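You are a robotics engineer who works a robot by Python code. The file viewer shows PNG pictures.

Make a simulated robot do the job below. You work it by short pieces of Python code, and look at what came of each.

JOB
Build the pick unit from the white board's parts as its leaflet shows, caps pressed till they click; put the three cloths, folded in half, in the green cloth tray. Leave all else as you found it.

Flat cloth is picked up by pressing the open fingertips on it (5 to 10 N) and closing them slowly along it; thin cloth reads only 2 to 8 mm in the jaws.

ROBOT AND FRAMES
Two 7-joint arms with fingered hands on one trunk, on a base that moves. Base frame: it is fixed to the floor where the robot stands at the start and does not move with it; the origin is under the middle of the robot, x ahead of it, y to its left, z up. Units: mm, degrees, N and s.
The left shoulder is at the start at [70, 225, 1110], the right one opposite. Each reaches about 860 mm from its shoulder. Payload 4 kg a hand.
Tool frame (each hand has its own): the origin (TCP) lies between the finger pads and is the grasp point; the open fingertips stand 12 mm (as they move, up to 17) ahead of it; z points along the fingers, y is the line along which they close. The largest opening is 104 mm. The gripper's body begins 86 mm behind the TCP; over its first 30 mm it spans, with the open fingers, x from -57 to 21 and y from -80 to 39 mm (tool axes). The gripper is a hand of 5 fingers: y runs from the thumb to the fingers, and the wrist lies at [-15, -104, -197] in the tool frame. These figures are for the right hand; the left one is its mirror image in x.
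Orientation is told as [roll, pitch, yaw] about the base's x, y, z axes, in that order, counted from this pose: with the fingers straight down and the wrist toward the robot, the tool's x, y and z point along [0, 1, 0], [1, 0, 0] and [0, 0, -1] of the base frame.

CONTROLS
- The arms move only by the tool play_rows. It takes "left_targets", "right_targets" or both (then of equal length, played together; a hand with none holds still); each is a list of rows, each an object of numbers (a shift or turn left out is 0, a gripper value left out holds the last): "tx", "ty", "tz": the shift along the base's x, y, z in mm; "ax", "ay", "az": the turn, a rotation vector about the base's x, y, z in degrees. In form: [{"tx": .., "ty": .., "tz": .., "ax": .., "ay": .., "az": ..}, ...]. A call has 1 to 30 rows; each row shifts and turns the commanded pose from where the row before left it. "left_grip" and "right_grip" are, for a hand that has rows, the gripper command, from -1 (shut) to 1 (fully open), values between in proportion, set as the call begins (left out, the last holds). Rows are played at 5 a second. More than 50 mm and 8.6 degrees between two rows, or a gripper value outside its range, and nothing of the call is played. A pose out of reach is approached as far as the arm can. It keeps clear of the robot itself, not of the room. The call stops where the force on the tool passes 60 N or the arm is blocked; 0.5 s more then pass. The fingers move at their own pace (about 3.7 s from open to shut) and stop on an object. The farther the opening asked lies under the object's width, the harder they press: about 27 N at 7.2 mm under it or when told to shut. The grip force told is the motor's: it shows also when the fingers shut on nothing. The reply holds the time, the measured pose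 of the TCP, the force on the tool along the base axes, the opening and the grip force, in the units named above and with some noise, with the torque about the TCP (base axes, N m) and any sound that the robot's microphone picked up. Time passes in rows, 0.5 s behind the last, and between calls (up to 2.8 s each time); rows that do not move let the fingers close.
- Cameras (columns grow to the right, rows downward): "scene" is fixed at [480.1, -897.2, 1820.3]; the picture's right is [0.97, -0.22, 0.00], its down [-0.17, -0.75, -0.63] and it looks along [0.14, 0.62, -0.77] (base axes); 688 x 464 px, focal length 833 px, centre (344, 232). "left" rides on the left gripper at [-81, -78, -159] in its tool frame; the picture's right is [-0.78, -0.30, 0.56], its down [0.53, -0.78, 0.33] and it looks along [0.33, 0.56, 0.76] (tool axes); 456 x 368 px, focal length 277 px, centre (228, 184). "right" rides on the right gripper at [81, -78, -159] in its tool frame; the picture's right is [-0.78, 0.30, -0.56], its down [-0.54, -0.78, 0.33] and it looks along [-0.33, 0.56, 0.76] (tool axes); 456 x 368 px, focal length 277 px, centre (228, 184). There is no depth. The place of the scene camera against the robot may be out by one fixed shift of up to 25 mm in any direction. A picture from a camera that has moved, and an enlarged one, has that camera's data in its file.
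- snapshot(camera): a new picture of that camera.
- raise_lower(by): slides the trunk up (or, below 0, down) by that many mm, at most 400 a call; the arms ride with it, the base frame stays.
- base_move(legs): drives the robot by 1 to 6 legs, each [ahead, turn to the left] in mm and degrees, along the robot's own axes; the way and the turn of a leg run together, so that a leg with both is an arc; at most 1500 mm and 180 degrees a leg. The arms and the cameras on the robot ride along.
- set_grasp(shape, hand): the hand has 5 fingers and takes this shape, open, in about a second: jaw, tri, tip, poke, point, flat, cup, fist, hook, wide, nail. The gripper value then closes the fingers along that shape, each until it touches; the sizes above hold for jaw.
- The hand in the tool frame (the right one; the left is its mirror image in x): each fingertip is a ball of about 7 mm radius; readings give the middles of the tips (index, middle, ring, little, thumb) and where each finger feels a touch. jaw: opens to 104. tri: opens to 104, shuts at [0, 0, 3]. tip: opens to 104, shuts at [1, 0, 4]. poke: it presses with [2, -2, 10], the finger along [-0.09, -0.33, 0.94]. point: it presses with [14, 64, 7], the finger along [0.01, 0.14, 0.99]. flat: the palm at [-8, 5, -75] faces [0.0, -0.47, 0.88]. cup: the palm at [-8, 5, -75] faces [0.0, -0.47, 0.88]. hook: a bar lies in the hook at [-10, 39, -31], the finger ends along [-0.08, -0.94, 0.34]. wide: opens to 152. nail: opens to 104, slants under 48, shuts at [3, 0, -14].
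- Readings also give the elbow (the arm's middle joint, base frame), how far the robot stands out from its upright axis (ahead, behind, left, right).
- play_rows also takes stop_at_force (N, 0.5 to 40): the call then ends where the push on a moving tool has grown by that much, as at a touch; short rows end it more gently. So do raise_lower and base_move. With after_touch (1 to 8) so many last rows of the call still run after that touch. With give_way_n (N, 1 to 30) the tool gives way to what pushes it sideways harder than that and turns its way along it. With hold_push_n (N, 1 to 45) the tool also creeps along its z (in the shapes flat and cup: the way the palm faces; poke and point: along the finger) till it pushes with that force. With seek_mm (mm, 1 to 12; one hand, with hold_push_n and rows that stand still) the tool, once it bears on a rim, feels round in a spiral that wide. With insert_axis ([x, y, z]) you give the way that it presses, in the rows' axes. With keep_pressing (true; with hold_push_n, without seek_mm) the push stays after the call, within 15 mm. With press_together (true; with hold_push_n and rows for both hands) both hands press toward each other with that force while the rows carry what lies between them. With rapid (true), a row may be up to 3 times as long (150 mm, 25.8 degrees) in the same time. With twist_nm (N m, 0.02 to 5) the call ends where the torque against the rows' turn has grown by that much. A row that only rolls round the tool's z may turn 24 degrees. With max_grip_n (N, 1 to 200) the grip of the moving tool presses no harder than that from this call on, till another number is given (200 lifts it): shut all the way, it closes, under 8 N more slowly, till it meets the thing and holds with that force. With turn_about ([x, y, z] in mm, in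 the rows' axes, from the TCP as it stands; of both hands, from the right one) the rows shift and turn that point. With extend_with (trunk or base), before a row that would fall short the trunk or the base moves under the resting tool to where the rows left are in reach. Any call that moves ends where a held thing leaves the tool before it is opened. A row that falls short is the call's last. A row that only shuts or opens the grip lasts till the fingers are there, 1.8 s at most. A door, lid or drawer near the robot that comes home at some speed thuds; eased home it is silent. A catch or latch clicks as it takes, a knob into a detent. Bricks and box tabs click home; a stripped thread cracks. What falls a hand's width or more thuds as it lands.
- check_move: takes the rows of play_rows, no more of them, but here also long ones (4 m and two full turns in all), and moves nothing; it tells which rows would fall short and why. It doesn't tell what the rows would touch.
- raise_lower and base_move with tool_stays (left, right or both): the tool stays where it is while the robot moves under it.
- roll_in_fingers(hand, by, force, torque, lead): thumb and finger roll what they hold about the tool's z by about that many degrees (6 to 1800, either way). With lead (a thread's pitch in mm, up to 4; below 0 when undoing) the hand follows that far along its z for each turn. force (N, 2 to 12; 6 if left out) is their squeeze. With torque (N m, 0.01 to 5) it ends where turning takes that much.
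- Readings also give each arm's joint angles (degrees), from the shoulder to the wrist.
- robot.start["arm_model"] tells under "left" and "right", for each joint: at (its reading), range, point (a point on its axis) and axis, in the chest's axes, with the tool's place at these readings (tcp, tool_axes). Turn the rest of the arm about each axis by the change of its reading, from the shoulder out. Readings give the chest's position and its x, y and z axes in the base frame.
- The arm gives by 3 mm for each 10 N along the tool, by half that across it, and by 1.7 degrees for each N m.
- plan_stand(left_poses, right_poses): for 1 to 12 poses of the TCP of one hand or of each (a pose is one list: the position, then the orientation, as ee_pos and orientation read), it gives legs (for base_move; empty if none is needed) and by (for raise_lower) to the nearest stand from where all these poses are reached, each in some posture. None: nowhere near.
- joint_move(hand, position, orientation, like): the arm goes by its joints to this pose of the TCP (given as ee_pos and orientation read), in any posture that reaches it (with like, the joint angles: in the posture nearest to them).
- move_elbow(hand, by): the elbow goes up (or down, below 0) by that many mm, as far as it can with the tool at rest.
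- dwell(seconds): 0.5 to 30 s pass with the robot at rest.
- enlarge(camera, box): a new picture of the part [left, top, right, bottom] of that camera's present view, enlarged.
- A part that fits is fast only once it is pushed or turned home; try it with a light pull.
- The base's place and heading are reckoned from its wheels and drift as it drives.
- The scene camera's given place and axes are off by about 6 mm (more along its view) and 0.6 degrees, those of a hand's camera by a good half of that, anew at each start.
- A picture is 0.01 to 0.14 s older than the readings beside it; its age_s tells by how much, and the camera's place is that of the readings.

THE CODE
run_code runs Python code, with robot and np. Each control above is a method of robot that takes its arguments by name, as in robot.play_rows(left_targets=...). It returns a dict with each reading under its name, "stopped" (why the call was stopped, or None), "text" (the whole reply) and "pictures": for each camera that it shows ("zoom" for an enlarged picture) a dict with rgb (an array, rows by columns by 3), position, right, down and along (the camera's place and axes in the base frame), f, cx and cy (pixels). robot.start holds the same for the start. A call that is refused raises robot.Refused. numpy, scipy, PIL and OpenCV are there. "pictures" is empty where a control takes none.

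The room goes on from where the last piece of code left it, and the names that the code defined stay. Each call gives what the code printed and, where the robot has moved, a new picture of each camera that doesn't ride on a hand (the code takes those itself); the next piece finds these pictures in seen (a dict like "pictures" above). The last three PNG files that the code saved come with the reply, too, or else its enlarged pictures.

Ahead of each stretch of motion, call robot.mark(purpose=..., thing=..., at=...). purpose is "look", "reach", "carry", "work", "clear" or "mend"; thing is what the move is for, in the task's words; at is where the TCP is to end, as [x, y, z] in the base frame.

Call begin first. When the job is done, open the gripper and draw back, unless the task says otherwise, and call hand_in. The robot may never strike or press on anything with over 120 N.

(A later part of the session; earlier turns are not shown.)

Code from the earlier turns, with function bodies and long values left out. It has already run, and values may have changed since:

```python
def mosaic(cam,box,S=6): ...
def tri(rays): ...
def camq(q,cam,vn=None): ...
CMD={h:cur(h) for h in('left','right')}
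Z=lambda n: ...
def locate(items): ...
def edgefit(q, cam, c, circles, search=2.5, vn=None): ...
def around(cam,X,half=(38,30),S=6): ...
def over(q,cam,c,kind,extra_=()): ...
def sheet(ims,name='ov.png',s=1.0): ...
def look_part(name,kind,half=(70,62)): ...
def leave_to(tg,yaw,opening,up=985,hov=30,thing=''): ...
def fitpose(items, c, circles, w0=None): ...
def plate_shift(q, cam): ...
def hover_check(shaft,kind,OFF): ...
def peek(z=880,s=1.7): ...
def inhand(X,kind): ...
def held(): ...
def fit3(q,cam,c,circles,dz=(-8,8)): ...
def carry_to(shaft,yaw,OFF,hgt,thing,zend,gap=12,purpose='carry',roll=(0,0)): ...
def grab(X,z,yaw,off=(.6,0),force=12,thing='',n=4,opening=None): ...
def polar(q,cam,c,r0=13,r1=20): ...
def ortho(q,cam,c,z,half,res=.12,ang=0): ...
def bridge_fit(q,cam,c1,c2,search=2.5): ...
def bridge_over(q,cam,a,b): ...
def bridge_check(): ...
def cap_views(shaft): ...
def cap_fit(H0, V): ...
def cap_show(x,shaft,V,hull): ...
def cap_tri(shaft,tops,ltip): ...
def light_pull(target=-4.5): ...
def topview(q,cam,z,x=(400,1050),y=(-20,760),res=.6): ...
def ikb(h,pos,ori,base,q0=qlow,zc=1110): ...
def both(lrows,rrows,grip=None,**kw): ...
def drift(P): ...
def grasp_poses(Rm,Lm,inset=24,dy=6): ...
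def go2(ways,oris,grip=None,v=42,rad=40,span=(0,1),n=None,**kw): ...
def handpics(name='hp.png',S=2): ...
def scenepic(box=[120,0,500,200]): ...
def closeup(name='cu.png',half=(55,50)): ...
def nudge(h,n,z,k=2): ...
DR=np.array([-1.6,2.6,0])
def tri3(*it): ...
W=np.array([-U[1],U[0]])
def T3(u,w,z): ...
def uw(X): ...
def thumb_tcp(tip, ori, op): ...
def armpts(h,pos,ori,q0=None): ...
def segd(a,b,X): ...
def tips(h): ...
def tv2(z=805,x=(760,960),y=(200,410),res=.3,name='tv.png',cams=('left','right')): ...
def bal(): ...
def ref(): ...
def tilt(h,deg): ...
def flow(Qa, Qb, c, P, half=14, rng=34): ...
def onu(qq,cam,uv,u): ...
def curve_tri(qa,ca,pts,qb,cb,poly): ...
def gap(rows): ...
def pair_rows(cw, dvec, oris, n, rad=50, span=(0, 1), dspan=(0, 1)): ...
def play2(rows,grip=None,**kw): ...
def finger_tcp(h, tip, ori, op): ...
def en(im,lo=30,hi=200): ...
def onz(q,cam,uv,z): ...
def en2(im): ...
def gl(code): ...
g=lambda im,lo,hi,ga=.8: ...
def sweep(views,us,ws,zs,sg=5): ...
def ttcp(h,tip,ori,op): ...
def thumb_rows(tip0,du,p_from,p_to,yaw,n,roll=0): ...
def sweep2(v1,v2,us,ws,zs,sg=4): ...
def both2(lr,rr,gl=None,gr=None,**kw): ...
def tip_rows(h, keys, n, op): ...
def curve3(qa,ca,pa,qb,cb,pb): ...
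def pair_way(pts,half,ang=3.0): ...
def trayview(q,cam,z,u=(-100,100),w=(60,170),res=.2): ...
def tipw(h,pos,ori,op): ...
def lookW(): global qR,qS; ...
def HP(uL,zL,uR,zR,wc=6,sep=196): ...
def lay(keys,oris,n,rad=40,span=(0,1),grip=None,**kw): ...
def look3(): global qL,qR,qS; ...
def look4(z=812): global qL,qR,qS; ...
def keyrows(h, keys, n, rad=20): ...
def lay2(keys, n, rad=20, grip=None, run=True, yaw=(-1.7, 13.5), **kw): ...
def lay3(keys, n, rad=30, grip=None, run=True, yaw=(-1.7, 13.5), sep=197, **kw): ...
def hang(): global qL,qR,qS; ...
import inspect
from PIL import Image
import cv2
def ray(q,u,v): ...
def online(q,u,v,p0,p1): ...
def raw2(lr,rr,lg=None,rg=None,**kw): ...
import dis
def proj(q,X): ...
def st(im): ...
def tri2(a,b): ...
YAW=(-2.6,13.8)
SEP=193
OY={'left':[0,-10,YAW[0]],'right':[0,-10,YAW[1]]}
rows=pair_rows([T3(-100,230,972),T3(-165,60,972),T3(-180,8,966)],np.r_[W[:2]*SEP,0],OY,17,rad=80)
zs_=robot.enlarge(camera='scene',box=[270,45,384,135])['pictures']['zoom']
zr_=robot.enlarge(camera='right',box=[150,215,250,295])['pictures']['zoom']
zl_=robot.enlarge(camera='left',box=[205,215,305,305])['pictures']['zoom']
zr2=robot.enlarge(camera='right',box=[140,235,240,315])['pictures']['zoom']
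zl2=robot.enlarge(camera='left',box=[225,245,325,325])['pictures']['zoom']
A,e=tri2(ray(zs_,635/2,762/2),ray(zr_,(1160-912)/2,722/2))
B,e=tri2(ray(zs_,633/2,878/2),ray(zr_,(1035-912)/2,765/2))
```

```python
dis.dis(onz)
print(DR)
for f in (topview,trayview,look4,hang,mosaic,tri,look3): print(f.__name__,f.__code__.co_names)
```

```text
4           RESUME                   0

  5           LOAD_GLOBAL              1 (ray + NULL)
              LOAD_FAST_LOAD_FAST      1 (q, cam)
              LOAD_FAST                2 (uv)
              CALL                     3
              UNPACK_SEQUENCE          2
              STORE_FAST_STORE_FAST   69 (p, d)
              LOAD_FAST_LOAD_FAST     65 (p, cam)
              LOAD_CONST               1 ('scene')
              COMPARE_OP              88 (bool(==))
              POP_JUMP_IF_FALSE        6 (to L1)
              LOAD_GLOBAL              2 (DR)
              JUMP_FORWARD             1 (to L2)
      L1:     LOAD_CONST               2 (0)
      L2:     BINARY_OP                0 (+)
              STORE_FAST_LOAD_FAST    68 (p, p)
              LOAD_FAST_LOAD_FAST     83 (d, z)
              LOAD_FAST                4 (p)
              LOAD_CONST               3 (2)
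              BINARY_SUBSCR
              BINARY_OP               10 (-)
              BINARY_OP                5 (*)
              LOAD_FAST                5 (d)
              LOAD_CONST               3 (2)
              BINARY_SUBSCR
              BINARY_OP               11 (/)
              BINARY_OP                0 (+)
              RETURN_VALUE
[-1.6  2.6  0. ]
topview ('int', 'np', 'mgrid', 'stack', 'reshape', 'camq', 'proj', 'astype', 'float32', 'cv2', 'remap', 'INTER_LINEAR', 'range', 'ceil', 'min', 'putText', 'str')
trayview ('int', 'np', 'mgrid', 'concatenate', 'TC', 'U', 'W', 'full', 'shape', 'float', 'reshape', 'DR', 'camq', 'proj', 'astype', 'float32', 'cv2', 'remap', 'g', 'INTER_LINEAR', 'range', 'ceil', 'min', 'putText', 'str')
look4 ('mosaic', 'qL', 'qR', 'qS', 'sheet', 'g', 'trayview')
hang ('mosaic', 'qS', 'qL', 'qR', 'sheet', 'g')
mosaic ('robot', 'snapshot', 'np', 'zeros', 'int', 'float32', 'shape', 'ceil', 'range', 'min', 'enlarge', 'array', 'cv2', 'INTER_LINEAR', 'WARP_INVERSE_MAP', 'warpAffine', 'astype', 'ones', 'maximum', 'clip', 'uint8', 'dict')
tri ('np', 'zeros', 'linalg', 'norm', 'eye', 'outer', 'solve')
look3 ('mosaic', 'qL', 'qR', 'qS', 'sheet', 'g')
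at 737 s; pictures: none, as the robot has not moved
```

```python
dis.dis(camq)
import io
s=io.StringIO(); dis.dis(trayview,file=s); t=s.getvalue(); i=t.find('camq'); print(t[i-900:i+1800])
import types
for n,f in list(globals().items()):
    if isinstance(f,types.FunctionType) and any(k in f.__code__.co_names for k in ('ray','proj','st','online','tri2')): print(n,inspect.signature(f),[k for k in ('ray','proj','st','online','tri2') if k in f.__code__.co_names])
```

```text
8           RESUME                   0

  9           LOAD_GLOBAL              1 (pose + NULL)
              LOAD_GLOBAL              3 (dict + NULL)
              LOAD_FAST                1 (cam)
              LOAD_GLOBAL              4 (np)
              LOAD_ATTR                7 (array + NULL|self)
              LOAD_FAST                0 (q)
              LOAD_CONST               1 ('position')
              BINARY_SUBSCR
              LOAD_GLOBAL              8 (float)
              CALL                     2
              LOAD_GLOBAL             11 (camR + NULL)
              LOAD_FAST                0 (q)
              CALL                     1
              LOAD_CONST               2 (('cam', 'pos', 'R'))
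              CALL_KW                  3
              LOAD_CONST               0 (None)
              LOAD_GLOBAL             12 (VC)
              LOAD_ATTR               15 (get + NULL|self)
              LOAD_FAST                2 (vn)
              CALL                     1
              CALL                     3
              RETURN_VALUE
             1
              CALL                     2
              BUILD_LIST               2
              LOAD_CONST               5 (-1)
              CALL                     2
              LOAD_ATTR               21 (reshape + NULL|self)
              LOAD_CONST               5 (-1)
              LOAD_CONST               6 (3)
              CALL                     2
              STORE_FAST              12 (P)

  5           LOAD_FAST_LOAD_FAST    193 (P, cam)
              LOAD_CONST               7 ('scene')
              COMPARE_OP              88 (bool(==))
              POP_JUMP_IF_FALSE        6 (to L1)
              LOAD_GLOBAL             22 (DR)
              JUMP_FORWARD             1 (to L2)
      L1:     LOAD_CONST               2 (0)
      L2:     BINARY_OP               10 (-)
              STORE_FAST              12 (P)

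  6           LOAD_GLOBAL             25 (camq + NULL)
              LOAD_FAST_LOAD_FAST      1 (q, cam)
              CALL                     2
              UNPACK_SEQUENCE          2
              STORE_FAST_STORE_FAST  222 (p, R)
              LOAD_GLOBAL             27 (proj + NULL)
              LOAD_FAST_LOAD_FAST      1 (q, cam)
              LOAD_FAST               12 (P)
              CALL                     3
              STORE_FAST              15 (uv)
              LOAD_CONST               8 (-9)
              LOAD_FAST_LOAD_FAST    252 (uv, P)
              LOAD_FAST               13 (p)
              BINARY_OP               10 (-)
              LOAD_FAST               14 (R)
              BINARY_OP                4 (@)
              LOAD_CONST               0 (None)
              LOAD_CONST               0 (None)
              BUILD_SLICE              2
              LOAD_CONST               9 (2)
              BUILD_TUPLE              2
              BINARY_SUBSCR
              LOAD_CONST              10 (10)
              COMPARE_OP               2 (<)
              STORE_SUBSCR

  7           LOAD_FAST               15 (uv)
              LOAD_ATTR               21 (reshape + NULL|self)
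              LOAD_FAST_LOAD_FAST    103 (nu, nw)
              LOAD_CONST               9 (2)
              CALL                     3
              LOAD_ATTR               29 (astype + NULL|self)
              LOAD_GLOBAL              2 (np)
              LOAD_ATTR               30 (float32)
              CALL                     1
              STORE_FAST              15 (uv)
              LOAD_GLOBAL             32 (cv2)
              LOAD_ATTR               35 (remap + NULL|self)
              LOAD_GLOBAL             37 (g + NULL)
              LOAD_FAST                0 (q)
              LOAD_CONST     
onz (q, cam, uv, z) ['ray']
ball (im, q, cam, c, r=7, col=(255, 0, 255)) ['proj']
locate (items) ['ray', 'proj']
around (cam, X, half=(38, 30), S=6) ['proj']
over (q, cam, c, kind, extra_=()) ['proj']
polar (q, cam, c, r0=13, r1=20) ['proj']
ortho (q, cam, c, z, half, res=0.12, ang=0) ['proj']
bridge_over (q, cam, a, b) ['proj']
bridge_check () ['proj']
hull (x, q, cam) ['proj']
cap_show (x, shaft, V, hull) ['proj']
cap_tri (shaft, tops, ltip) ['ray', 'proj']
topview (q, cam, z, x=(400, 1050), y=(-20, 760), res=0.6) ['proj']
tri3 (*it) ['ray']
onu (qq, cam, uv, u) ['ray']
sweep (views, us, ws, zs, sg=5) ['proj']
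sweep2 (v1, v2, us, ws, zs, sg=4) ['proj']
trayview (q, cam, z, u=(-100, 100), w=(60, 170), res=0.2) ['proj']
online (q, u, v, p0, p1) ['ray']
at 737 s; pictures: none, as the robot has not moved
```

```python
def ray(q,cam,uv):
    p,R=camq(q,cam); d=R@np.array([(uv[0]-q['cx'])/q['f'],(uv[1]-q['cy'])/q['f'],1.0]); return p,d/np.linalg.norm(d)
def proj(q,cam,P):
    p,R=camq(q,cam); C=(np.asarray(P,float)-p)@R
    return np.stack([q['cx']+q['f']*C[...,0]/C[...,2],q['cy']+q['f']*C[...,1]/C[...,2]],-1)
print(tri3((zs_,'scene',(635/2,762/2)),(zr2,'right',((1251-912)/2,541/2))))
print(tri3((zs_,'scene',(633/2,878/2)),(zr2,'right',((1125-912)/2,585/2))))
p,d=ray(zs_,'scene',(655/2,185/2)); p=p+DR
for w in (-110,-115,-120,-125):
    s=(w-uw(p)[1])/(d[:2]@W[:2]); X=p+s*d; print(w,X.round(1),uw(X))
# left corner along its ray
p,d=ray(zl2,'left',(465/2,628/2))
for z in (840,850,860,870,880,890):
    X=p+d*(z-p[2])/d[2]; print(z,uw(X),np.linalg.norm(X-CMD['left'][0]).round(1))
print(tips('right').round(1),[uw(t) for t in tips('right')])
print(proj(zs_,'scene',tips('right')-DR)*2)
```

```text
(array([681., 103., 868.]), [0.2, 0.2])
(array([680., 104., 842.]), [0.0, 0.0])
-110 [686.3 104.6 982.8] [-183.4 -110. ]
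-115 [685.2  99.4 987. ] [-185. -115.]
-120 [684.2  94.3 991.2] [-186.6 -120. ]
-125 [683.1  89.1 995.5] [-188.3 -125. ]
840 [-189.8  146.7] 133.3
850 [-193.7  142.8] 123.0
860 [-197.6  138.8] 112.9
870 [-201.5  134.9] 103.0
880 [-205.5  130.9] 93.5
890 [-209.4  127. ] 84.5
[[698.2 132.8 963.1]
 [698.2 116.8 964.9]
 [696.5  99.2 967.2]
 [699.9  84.2 979.5]
 [683.2 127.2 967. ]] [array([-168.4,  -83.2]), array([-170.2,  -99.1]), array([-173.8, -116.4]), array([-172.1, -131.7]), array([-184. ,  -87.1])]
[[692.25 161.59]
 [714.93 216.68]
 [729.46 278.37]
 [772.93 273.38]
 [605.15 178.1 ]]
at 737 s; pictures: none, as the robot has not moved
```

```python
KY=[(6,-150,955,-14,-150,955,-12),(4,-108,935,-20,-108,935,-15),(3,-60,920,-24,-60,920,-18),(2,-8,893,-27,-8,893,-20),(2,33,862,-28,33,862,-20),(2,49,848,-28,49,848,-20)]
robot.mark(purpose="carry",thing="yellow cloth",at=[round(float(v)) for v in T3(49,2,848)])
r=lay3(KY,19,rad=25,yaw=YAW,sep=SEP)
print([uw(CMD[h][0]) for h in CMD])
look3()
```

```text
left pos [895.0, 336.4, 848.0] ori [0.1, -28.1, -2.5] F [4.5, -1.5, 5.4] M [-0.2, 0.17, -0.16] open 0.0 gf 17.5
right pos [916.0, 145.2, 848.1] ori [0.5, -20.3, 13.9] F [-1.1, 2.5, 0.8] M [-0.37, -0.08, -0.27] open 3.8 gf 18.1
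  > left joints allow a turn about the tool's z of: [60.0, -40.0]
  > right joints allow a turn about the tool's z of: [130.0, -80.0]
[array([49. , 98.5]), array([ 49.4, -94.8])]
at 745 s; pictures: scene, b.png, c.png
```

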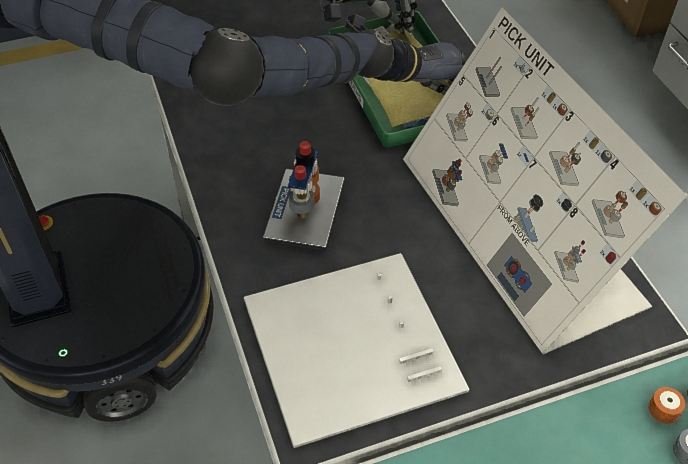

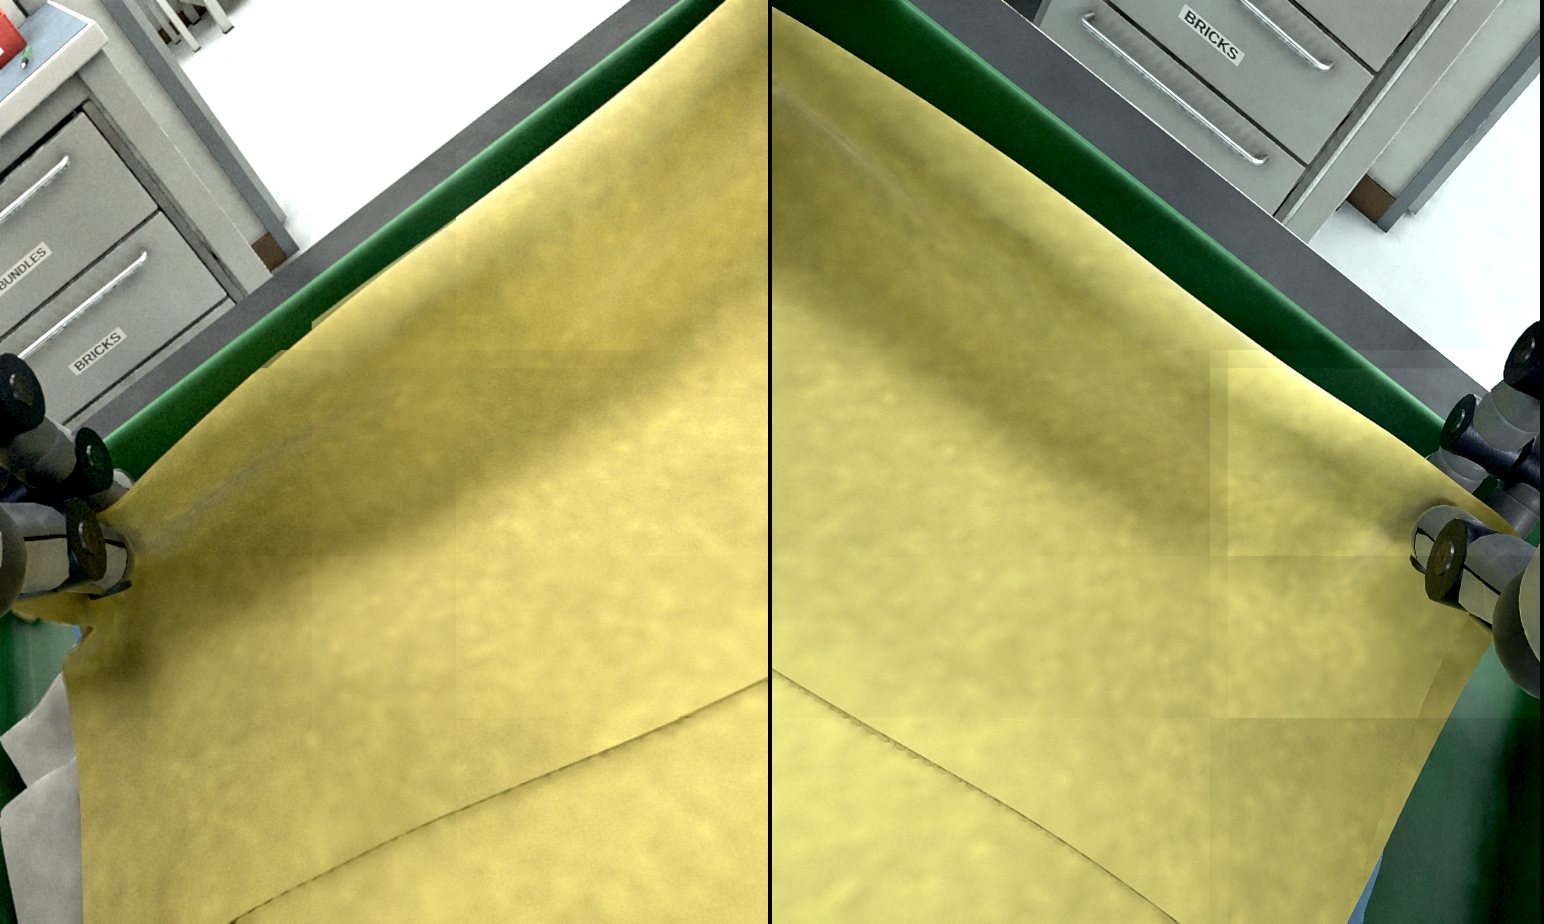

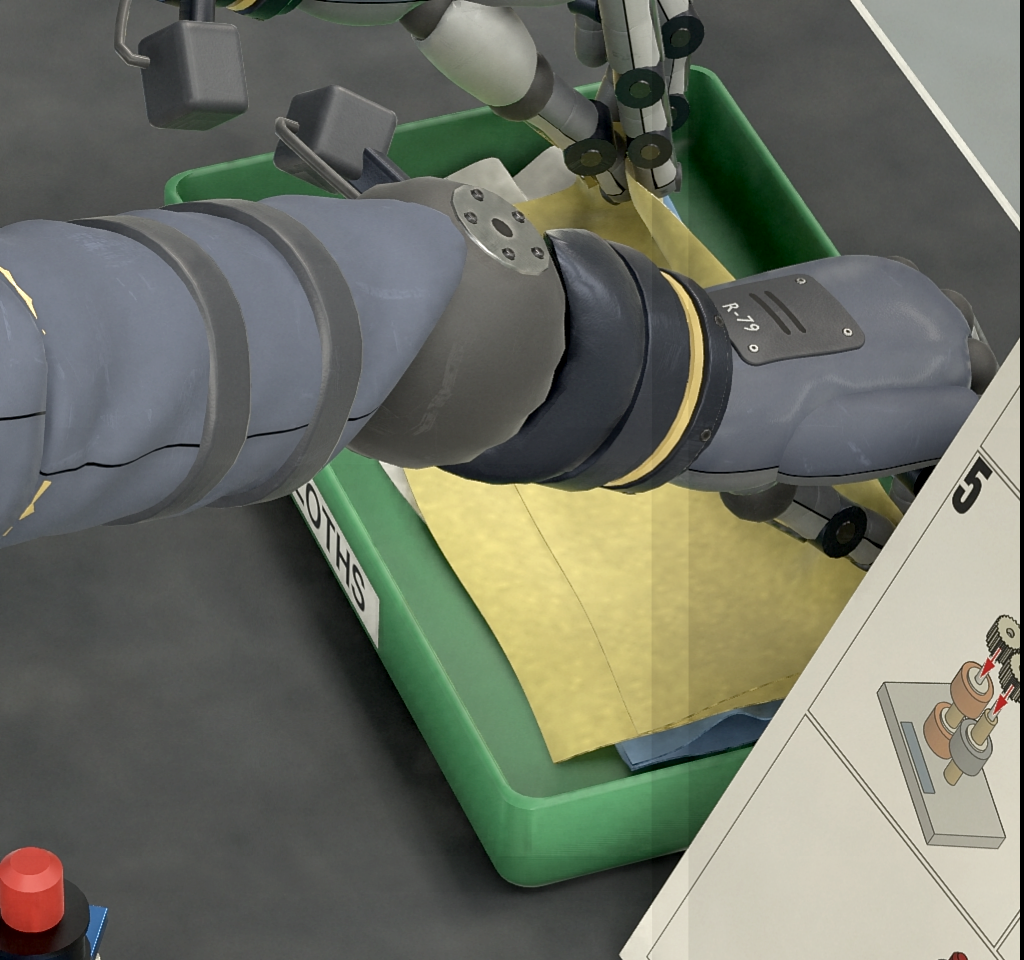

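```python
look4(816)
print(tips('left').round(1),[uw(t) for t in tips('left')])
```

```text
[[899.5 328.5 846.4]
 [898.8 347.8 844.8]
 [896.2 364.2 848.4]
 [892.4 379.3 859.5]
 [891.9 335.8 841.2]] [array([53.1, 89.2]), array([ 54.5, 108.5]), array([ 53.7, 125.1]), array([ 51.6, 140.5]), array([46.4, 97.3])]
at 747 s; pictures: b.png, c.png, a.png
```

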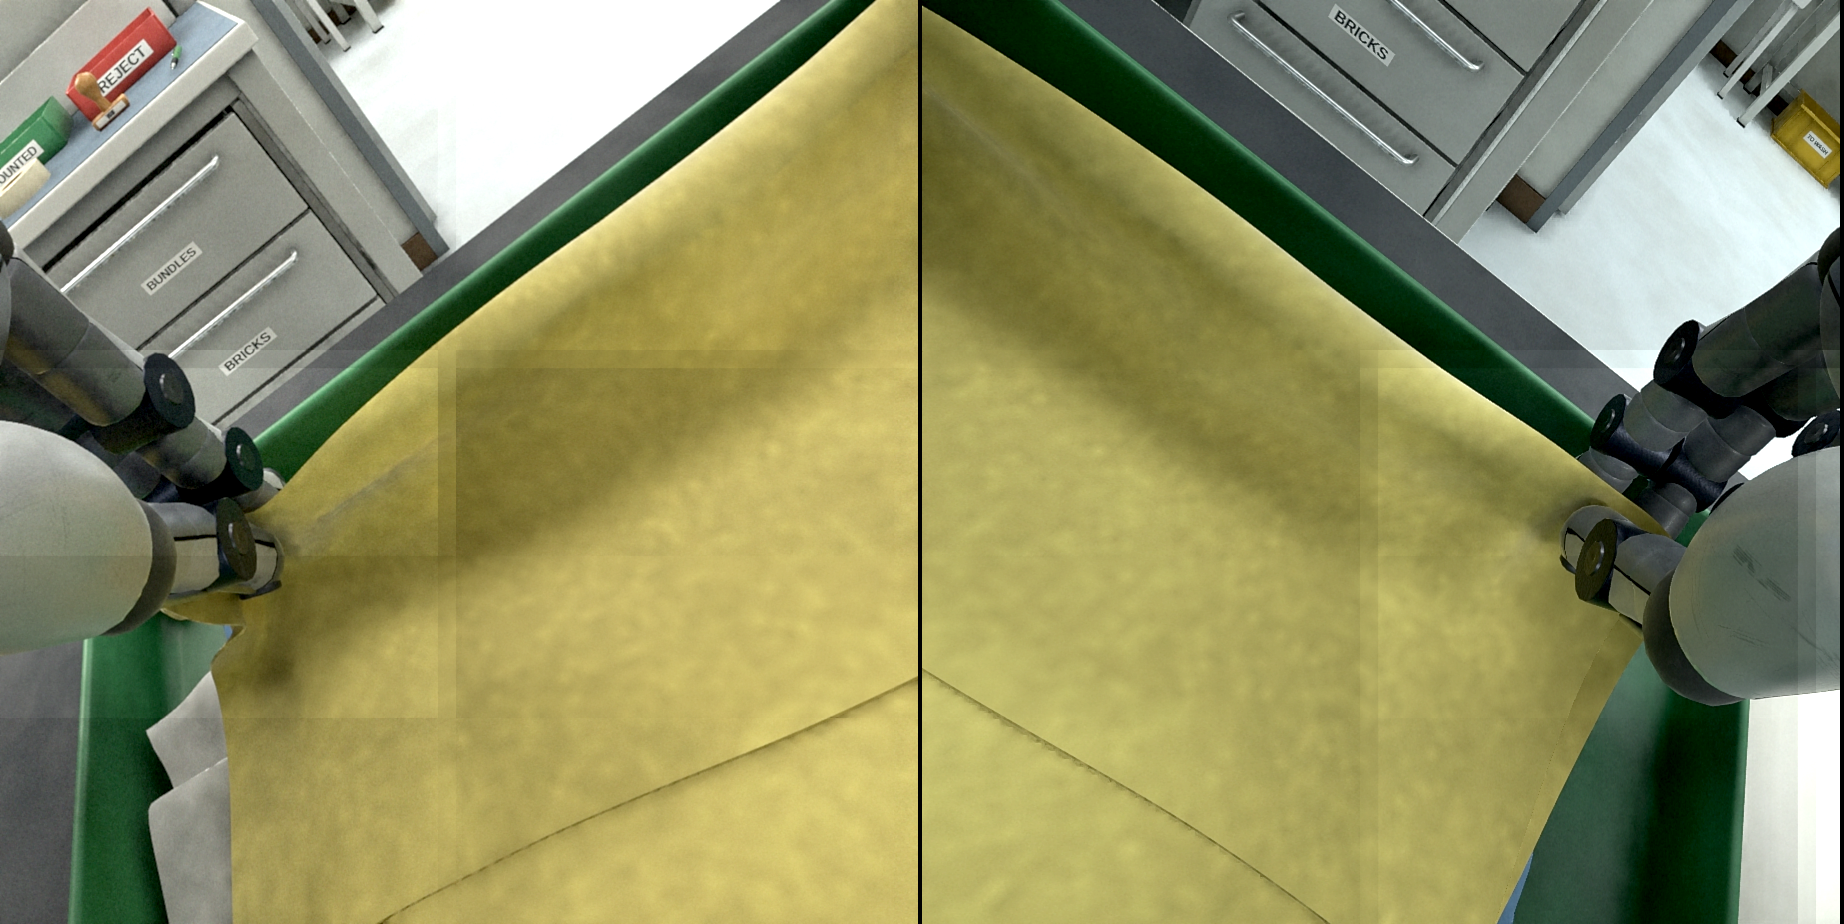

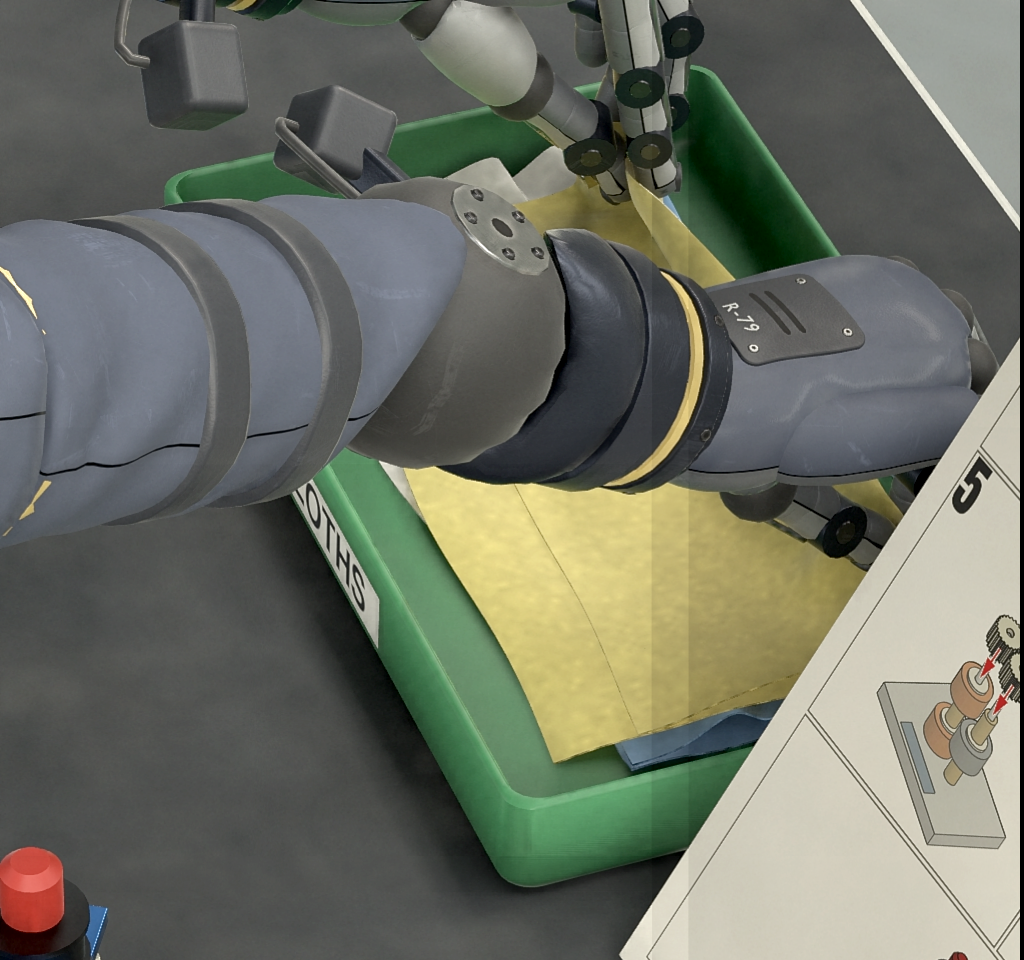

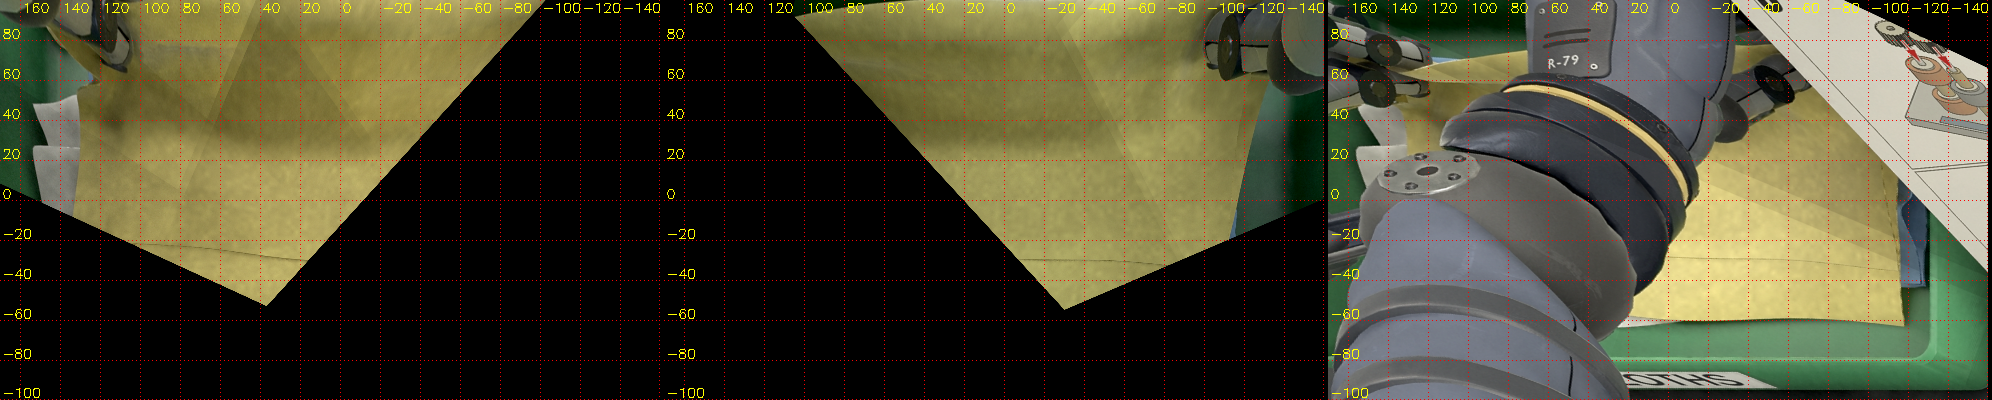

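```python
KP=[(2,25,872,-22,25,872,-17),(2,0,900,-16,0,900,-13),(2,-18,917,-12,-18,917,-11),(2,-38,919,-10,-38,919,-10)]
robot.mark(purpose="mend",thing="yellow cloth",at=[round(float(v)) for v in T3(-38,2,919)])
r=lay3(KP,11,rad=15,yaw=YAW,sep=SEP)
print([uw(CMD[h][0]) for h in CMD])
look4(810)
```

```text
left pos [808.6, 328.1, 919.0] ori [0.4, -9.9, -2.5] F [1.4, -0.3, 0.2] M [0.0, 0.29, -0.02] open 0.0 gf 17.9
right pos [829.2, 135.9, 918.7] ori [0.0, -10.0, 13.5] F [1.6, 1.1, 1.6] M [-0.02, 0.27, -0.08] open 3.4 gf 17.6
  > left joints allow a turn about the tool's z of: [110.0, -70.0]
  > right joints allow a turn about the tool's z of: [150.0, -10.0]
[array([-37.3,  98.8]), array([-37.9, -94.5])]
at 752 s; pictures: scene, b.png, c.png, a.png
```

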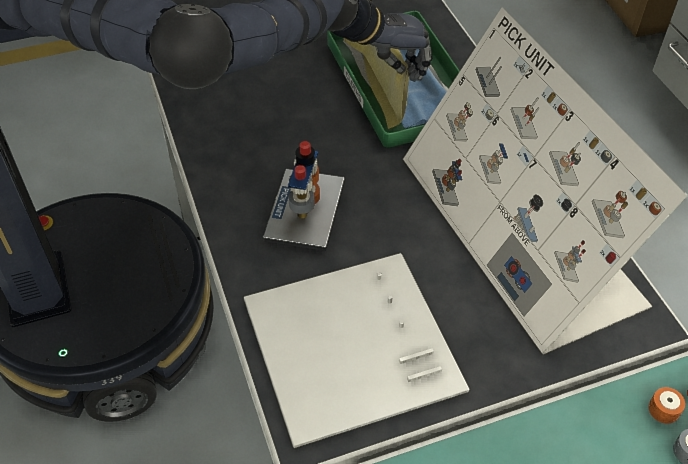

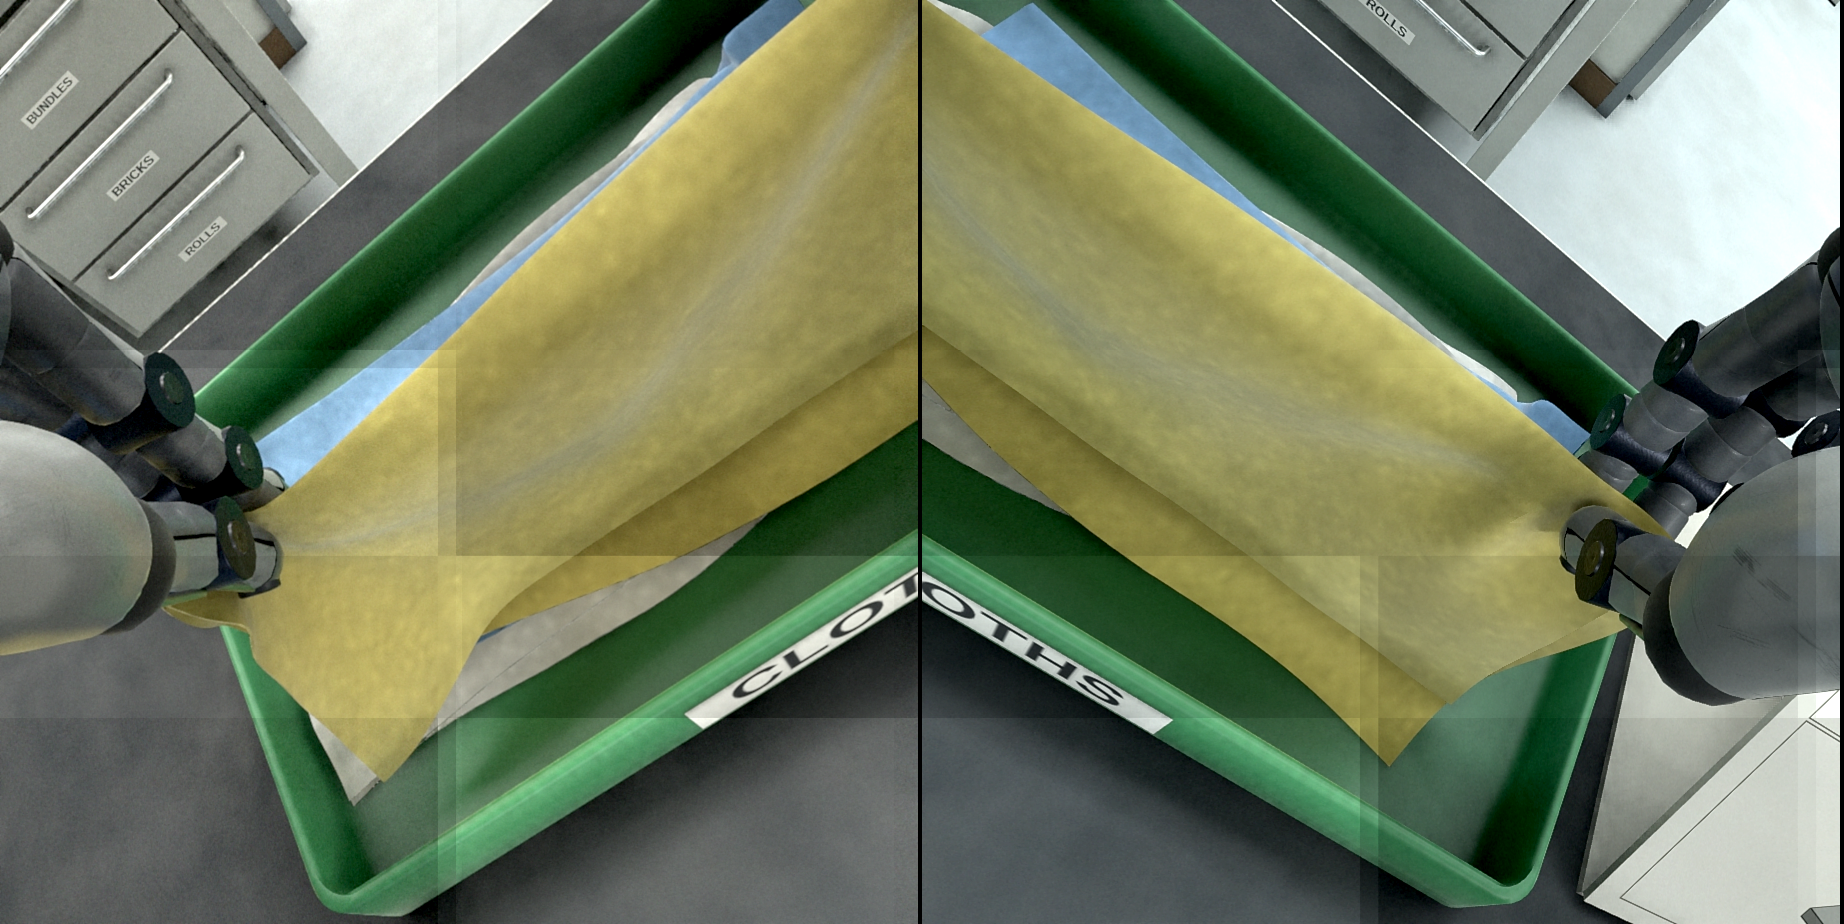

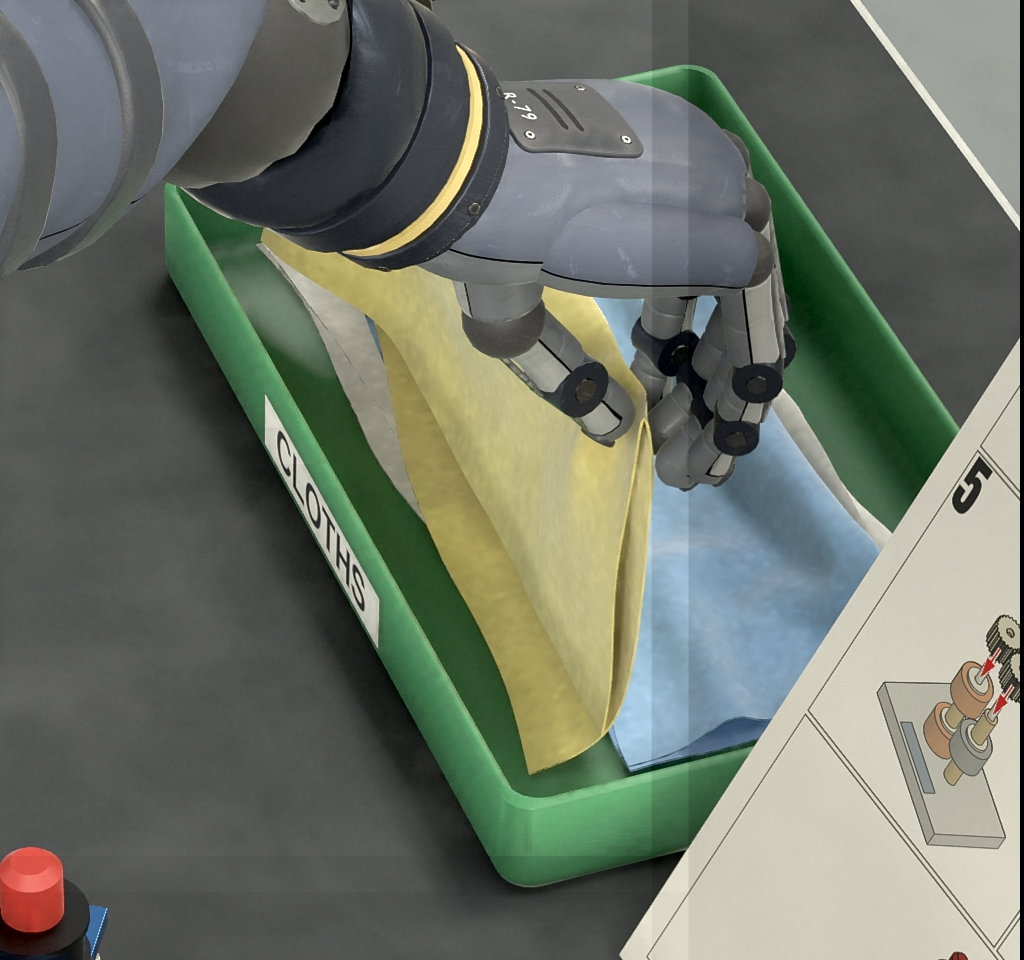

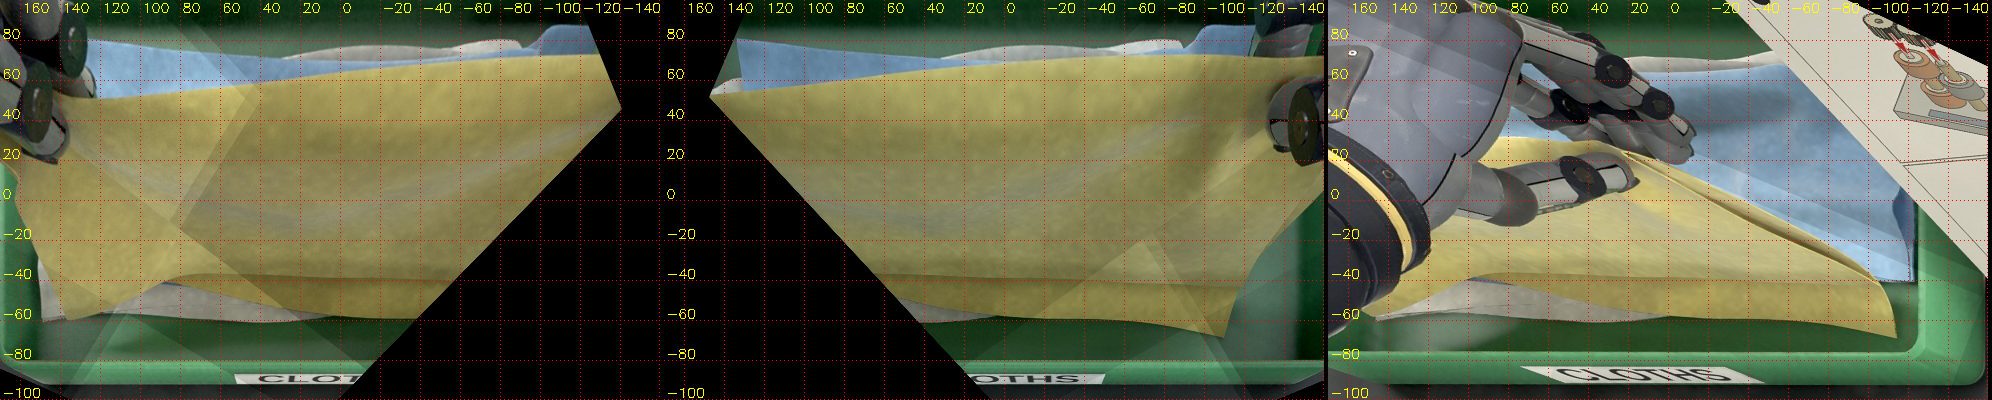

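```python
KP=[(2,-52,917,-10,-52,919,-10),(2,-62,913,-10,-66,918,-10)]
robot.mark(purpose="mend",thing="yellow cloth",at=[round(float(v)) for v in T3(-64,2,916)])
r=lay3(KP,5,rad=10,yaw=YAW,sep=SEP)
print([uw(CMD[h][0]) for h in CMD])
look4(810)
```

```text
left pos [783.9, 324.1, 912.9] ori [-0.2, -9.8, -2.4] F [1.2, -0.8, 0.2] M [0.1, 0.31, 0.05] open 0.0 gf 18.0
right pos [801.0, 132.4, 918.9] ori [-0.4, -9.8, 14.0] F [1.4, 0.7, -1.9] M [0.03, -0.02, 0.03] open 3.4 gf 18.2
  > left joints allow a turn about the tool's z of: [130.0, -70.0]
  > right joints allow a turn about the tool's z of: [140.0, -20.0]
[array([-62.3,  97.5]), array([-66.3, -94.9])]
at 754 s; pictures: scene, b.png, c.png, a.png
```

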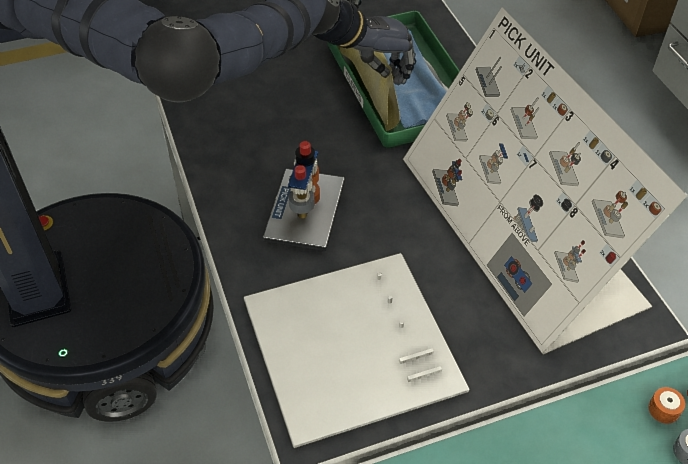

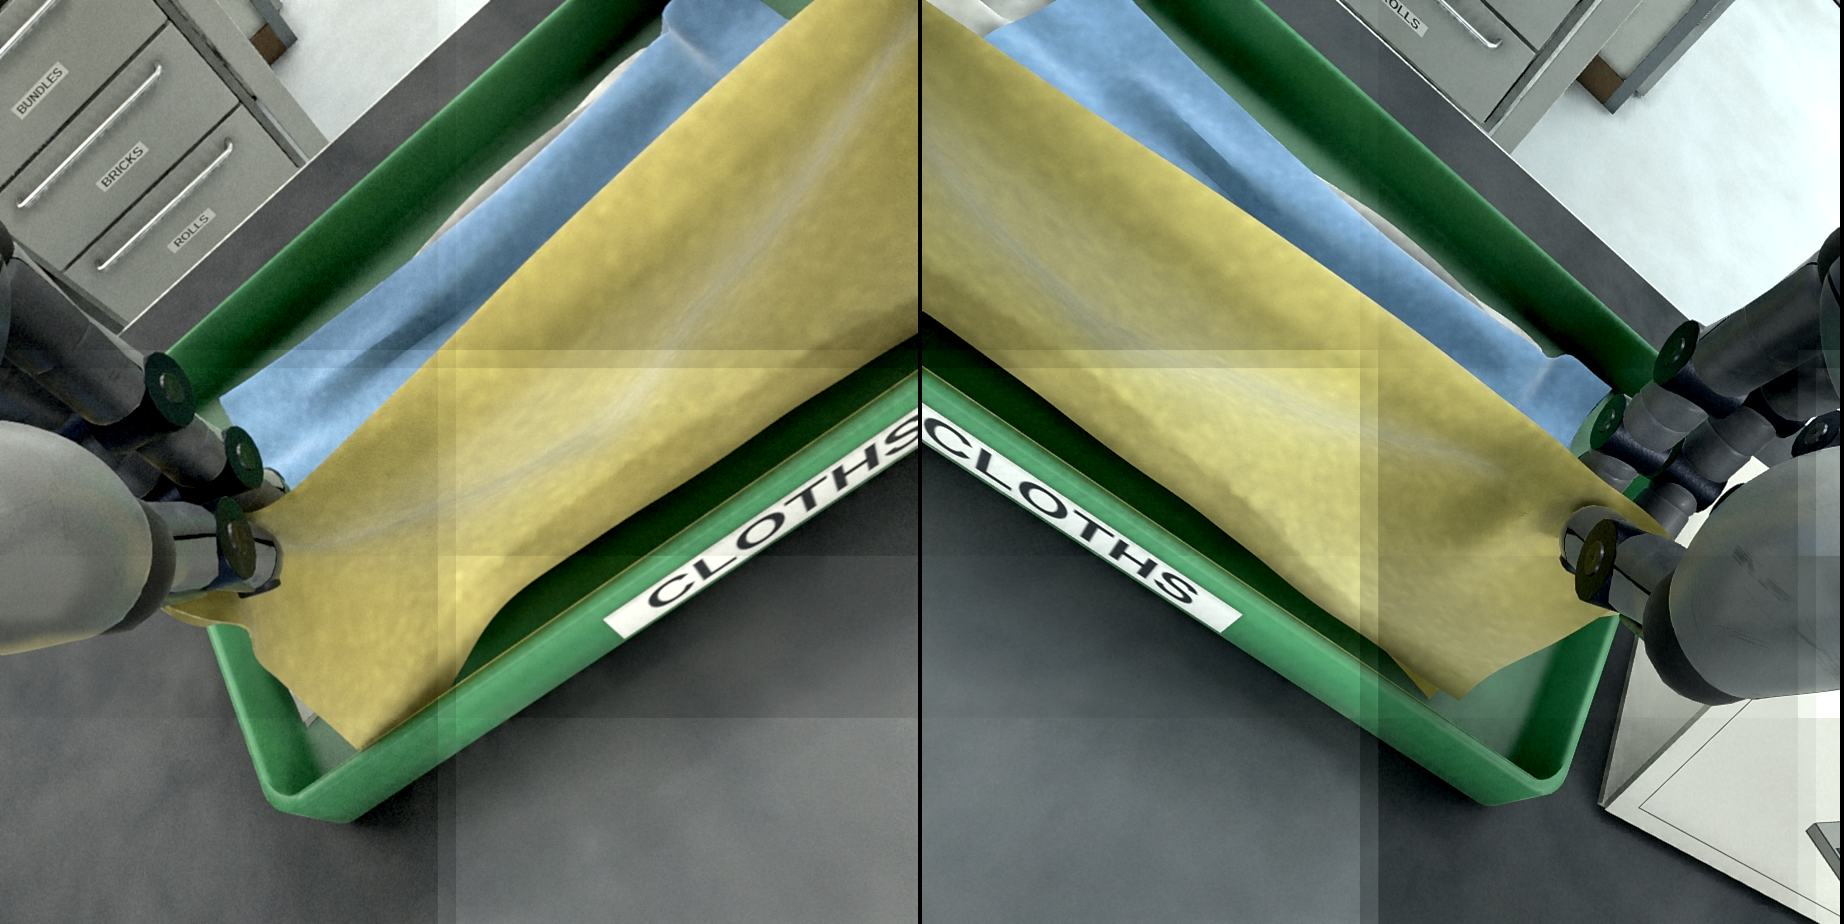

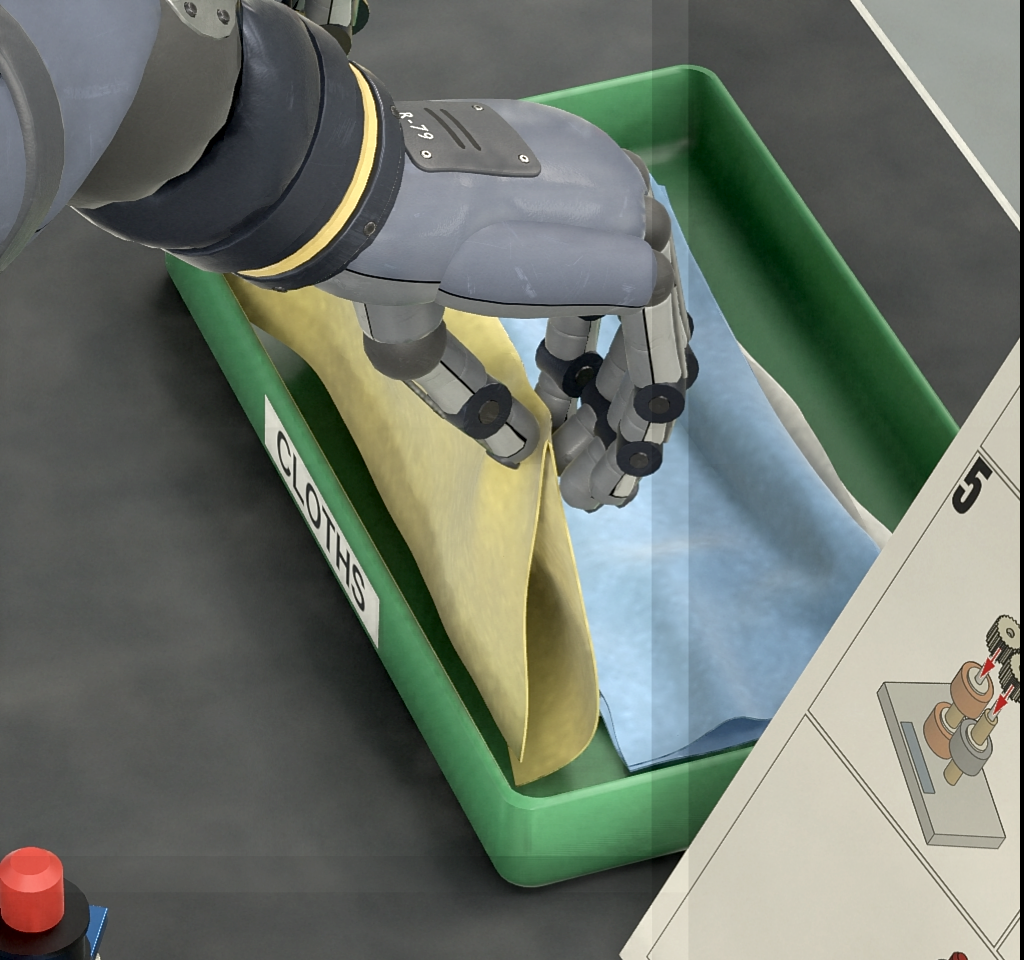

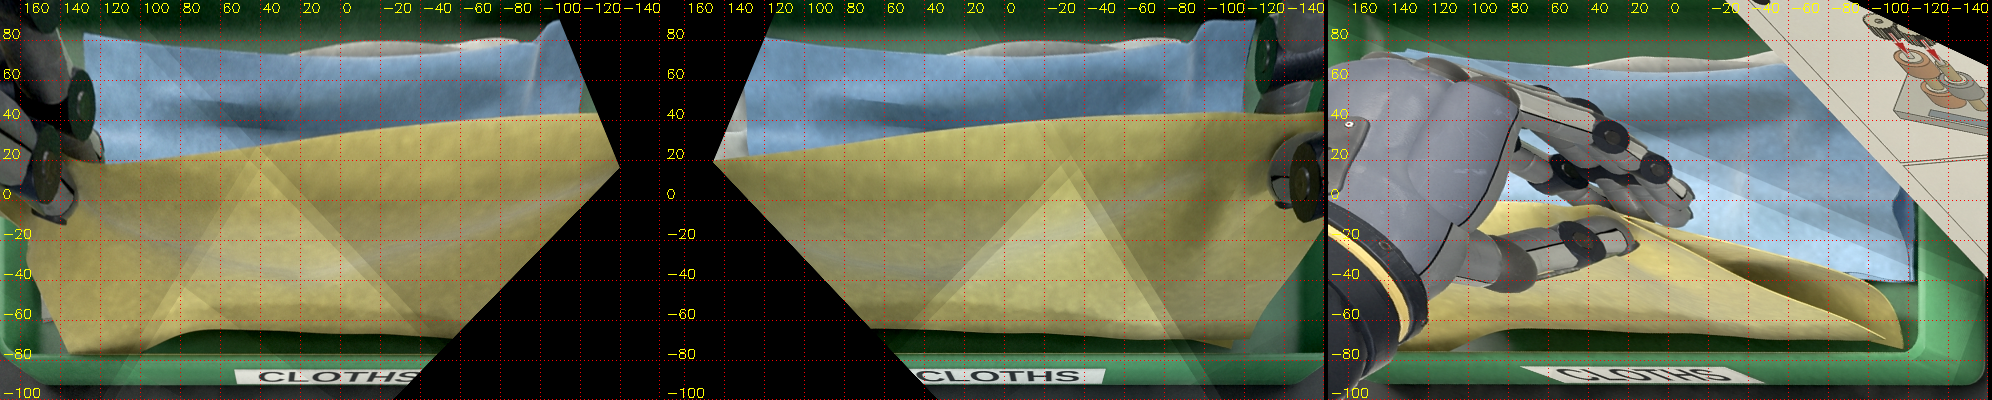

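```python
KP=[(2,-60,902,-10,-64,909,-10),(2,-47,890,-13,-52,896,-12),(2,-26,876,-17,-32,880,-15),(2,-1,861,-21,-8,863,-18),(2,20,849,-24,12,849,-20)]
robot.mark(purpose="carry",thing="yellow cloth",at=[round(float(v)) for v in T3(16,2,849)])
r=lay3(KP,13,rad=12,yaw=YAW,sep=SEP)
print([uw(CMD[h][0]) for h in CMD])
look4(812)
```

```text
left pos [865.2, 334.3, 850.0] ori [-0.1, -24.4, -2.7] F [0.3, -0.5, -1.4] M [-0.03, 0.03, 0.14] open 0.0 gf 17.8
right pos [879.2, 142.3, 848.7] ori [0.1, -20.0, 14.0] F [0.0, 1.9, 1.0] M [-0.37, -0.05, -0.27] open 3.4 gf 17.9
  > left joints allow a turn about the tool's z of: [60.0, -50.0]
  > right joints allow a turn about the tool's z of: [170.0, -120.0]
[array([19.7, 98.7]), array([ 12.5, -93.6])]
at 757 s; pictures: scene, b.png, c.png, a.png
```

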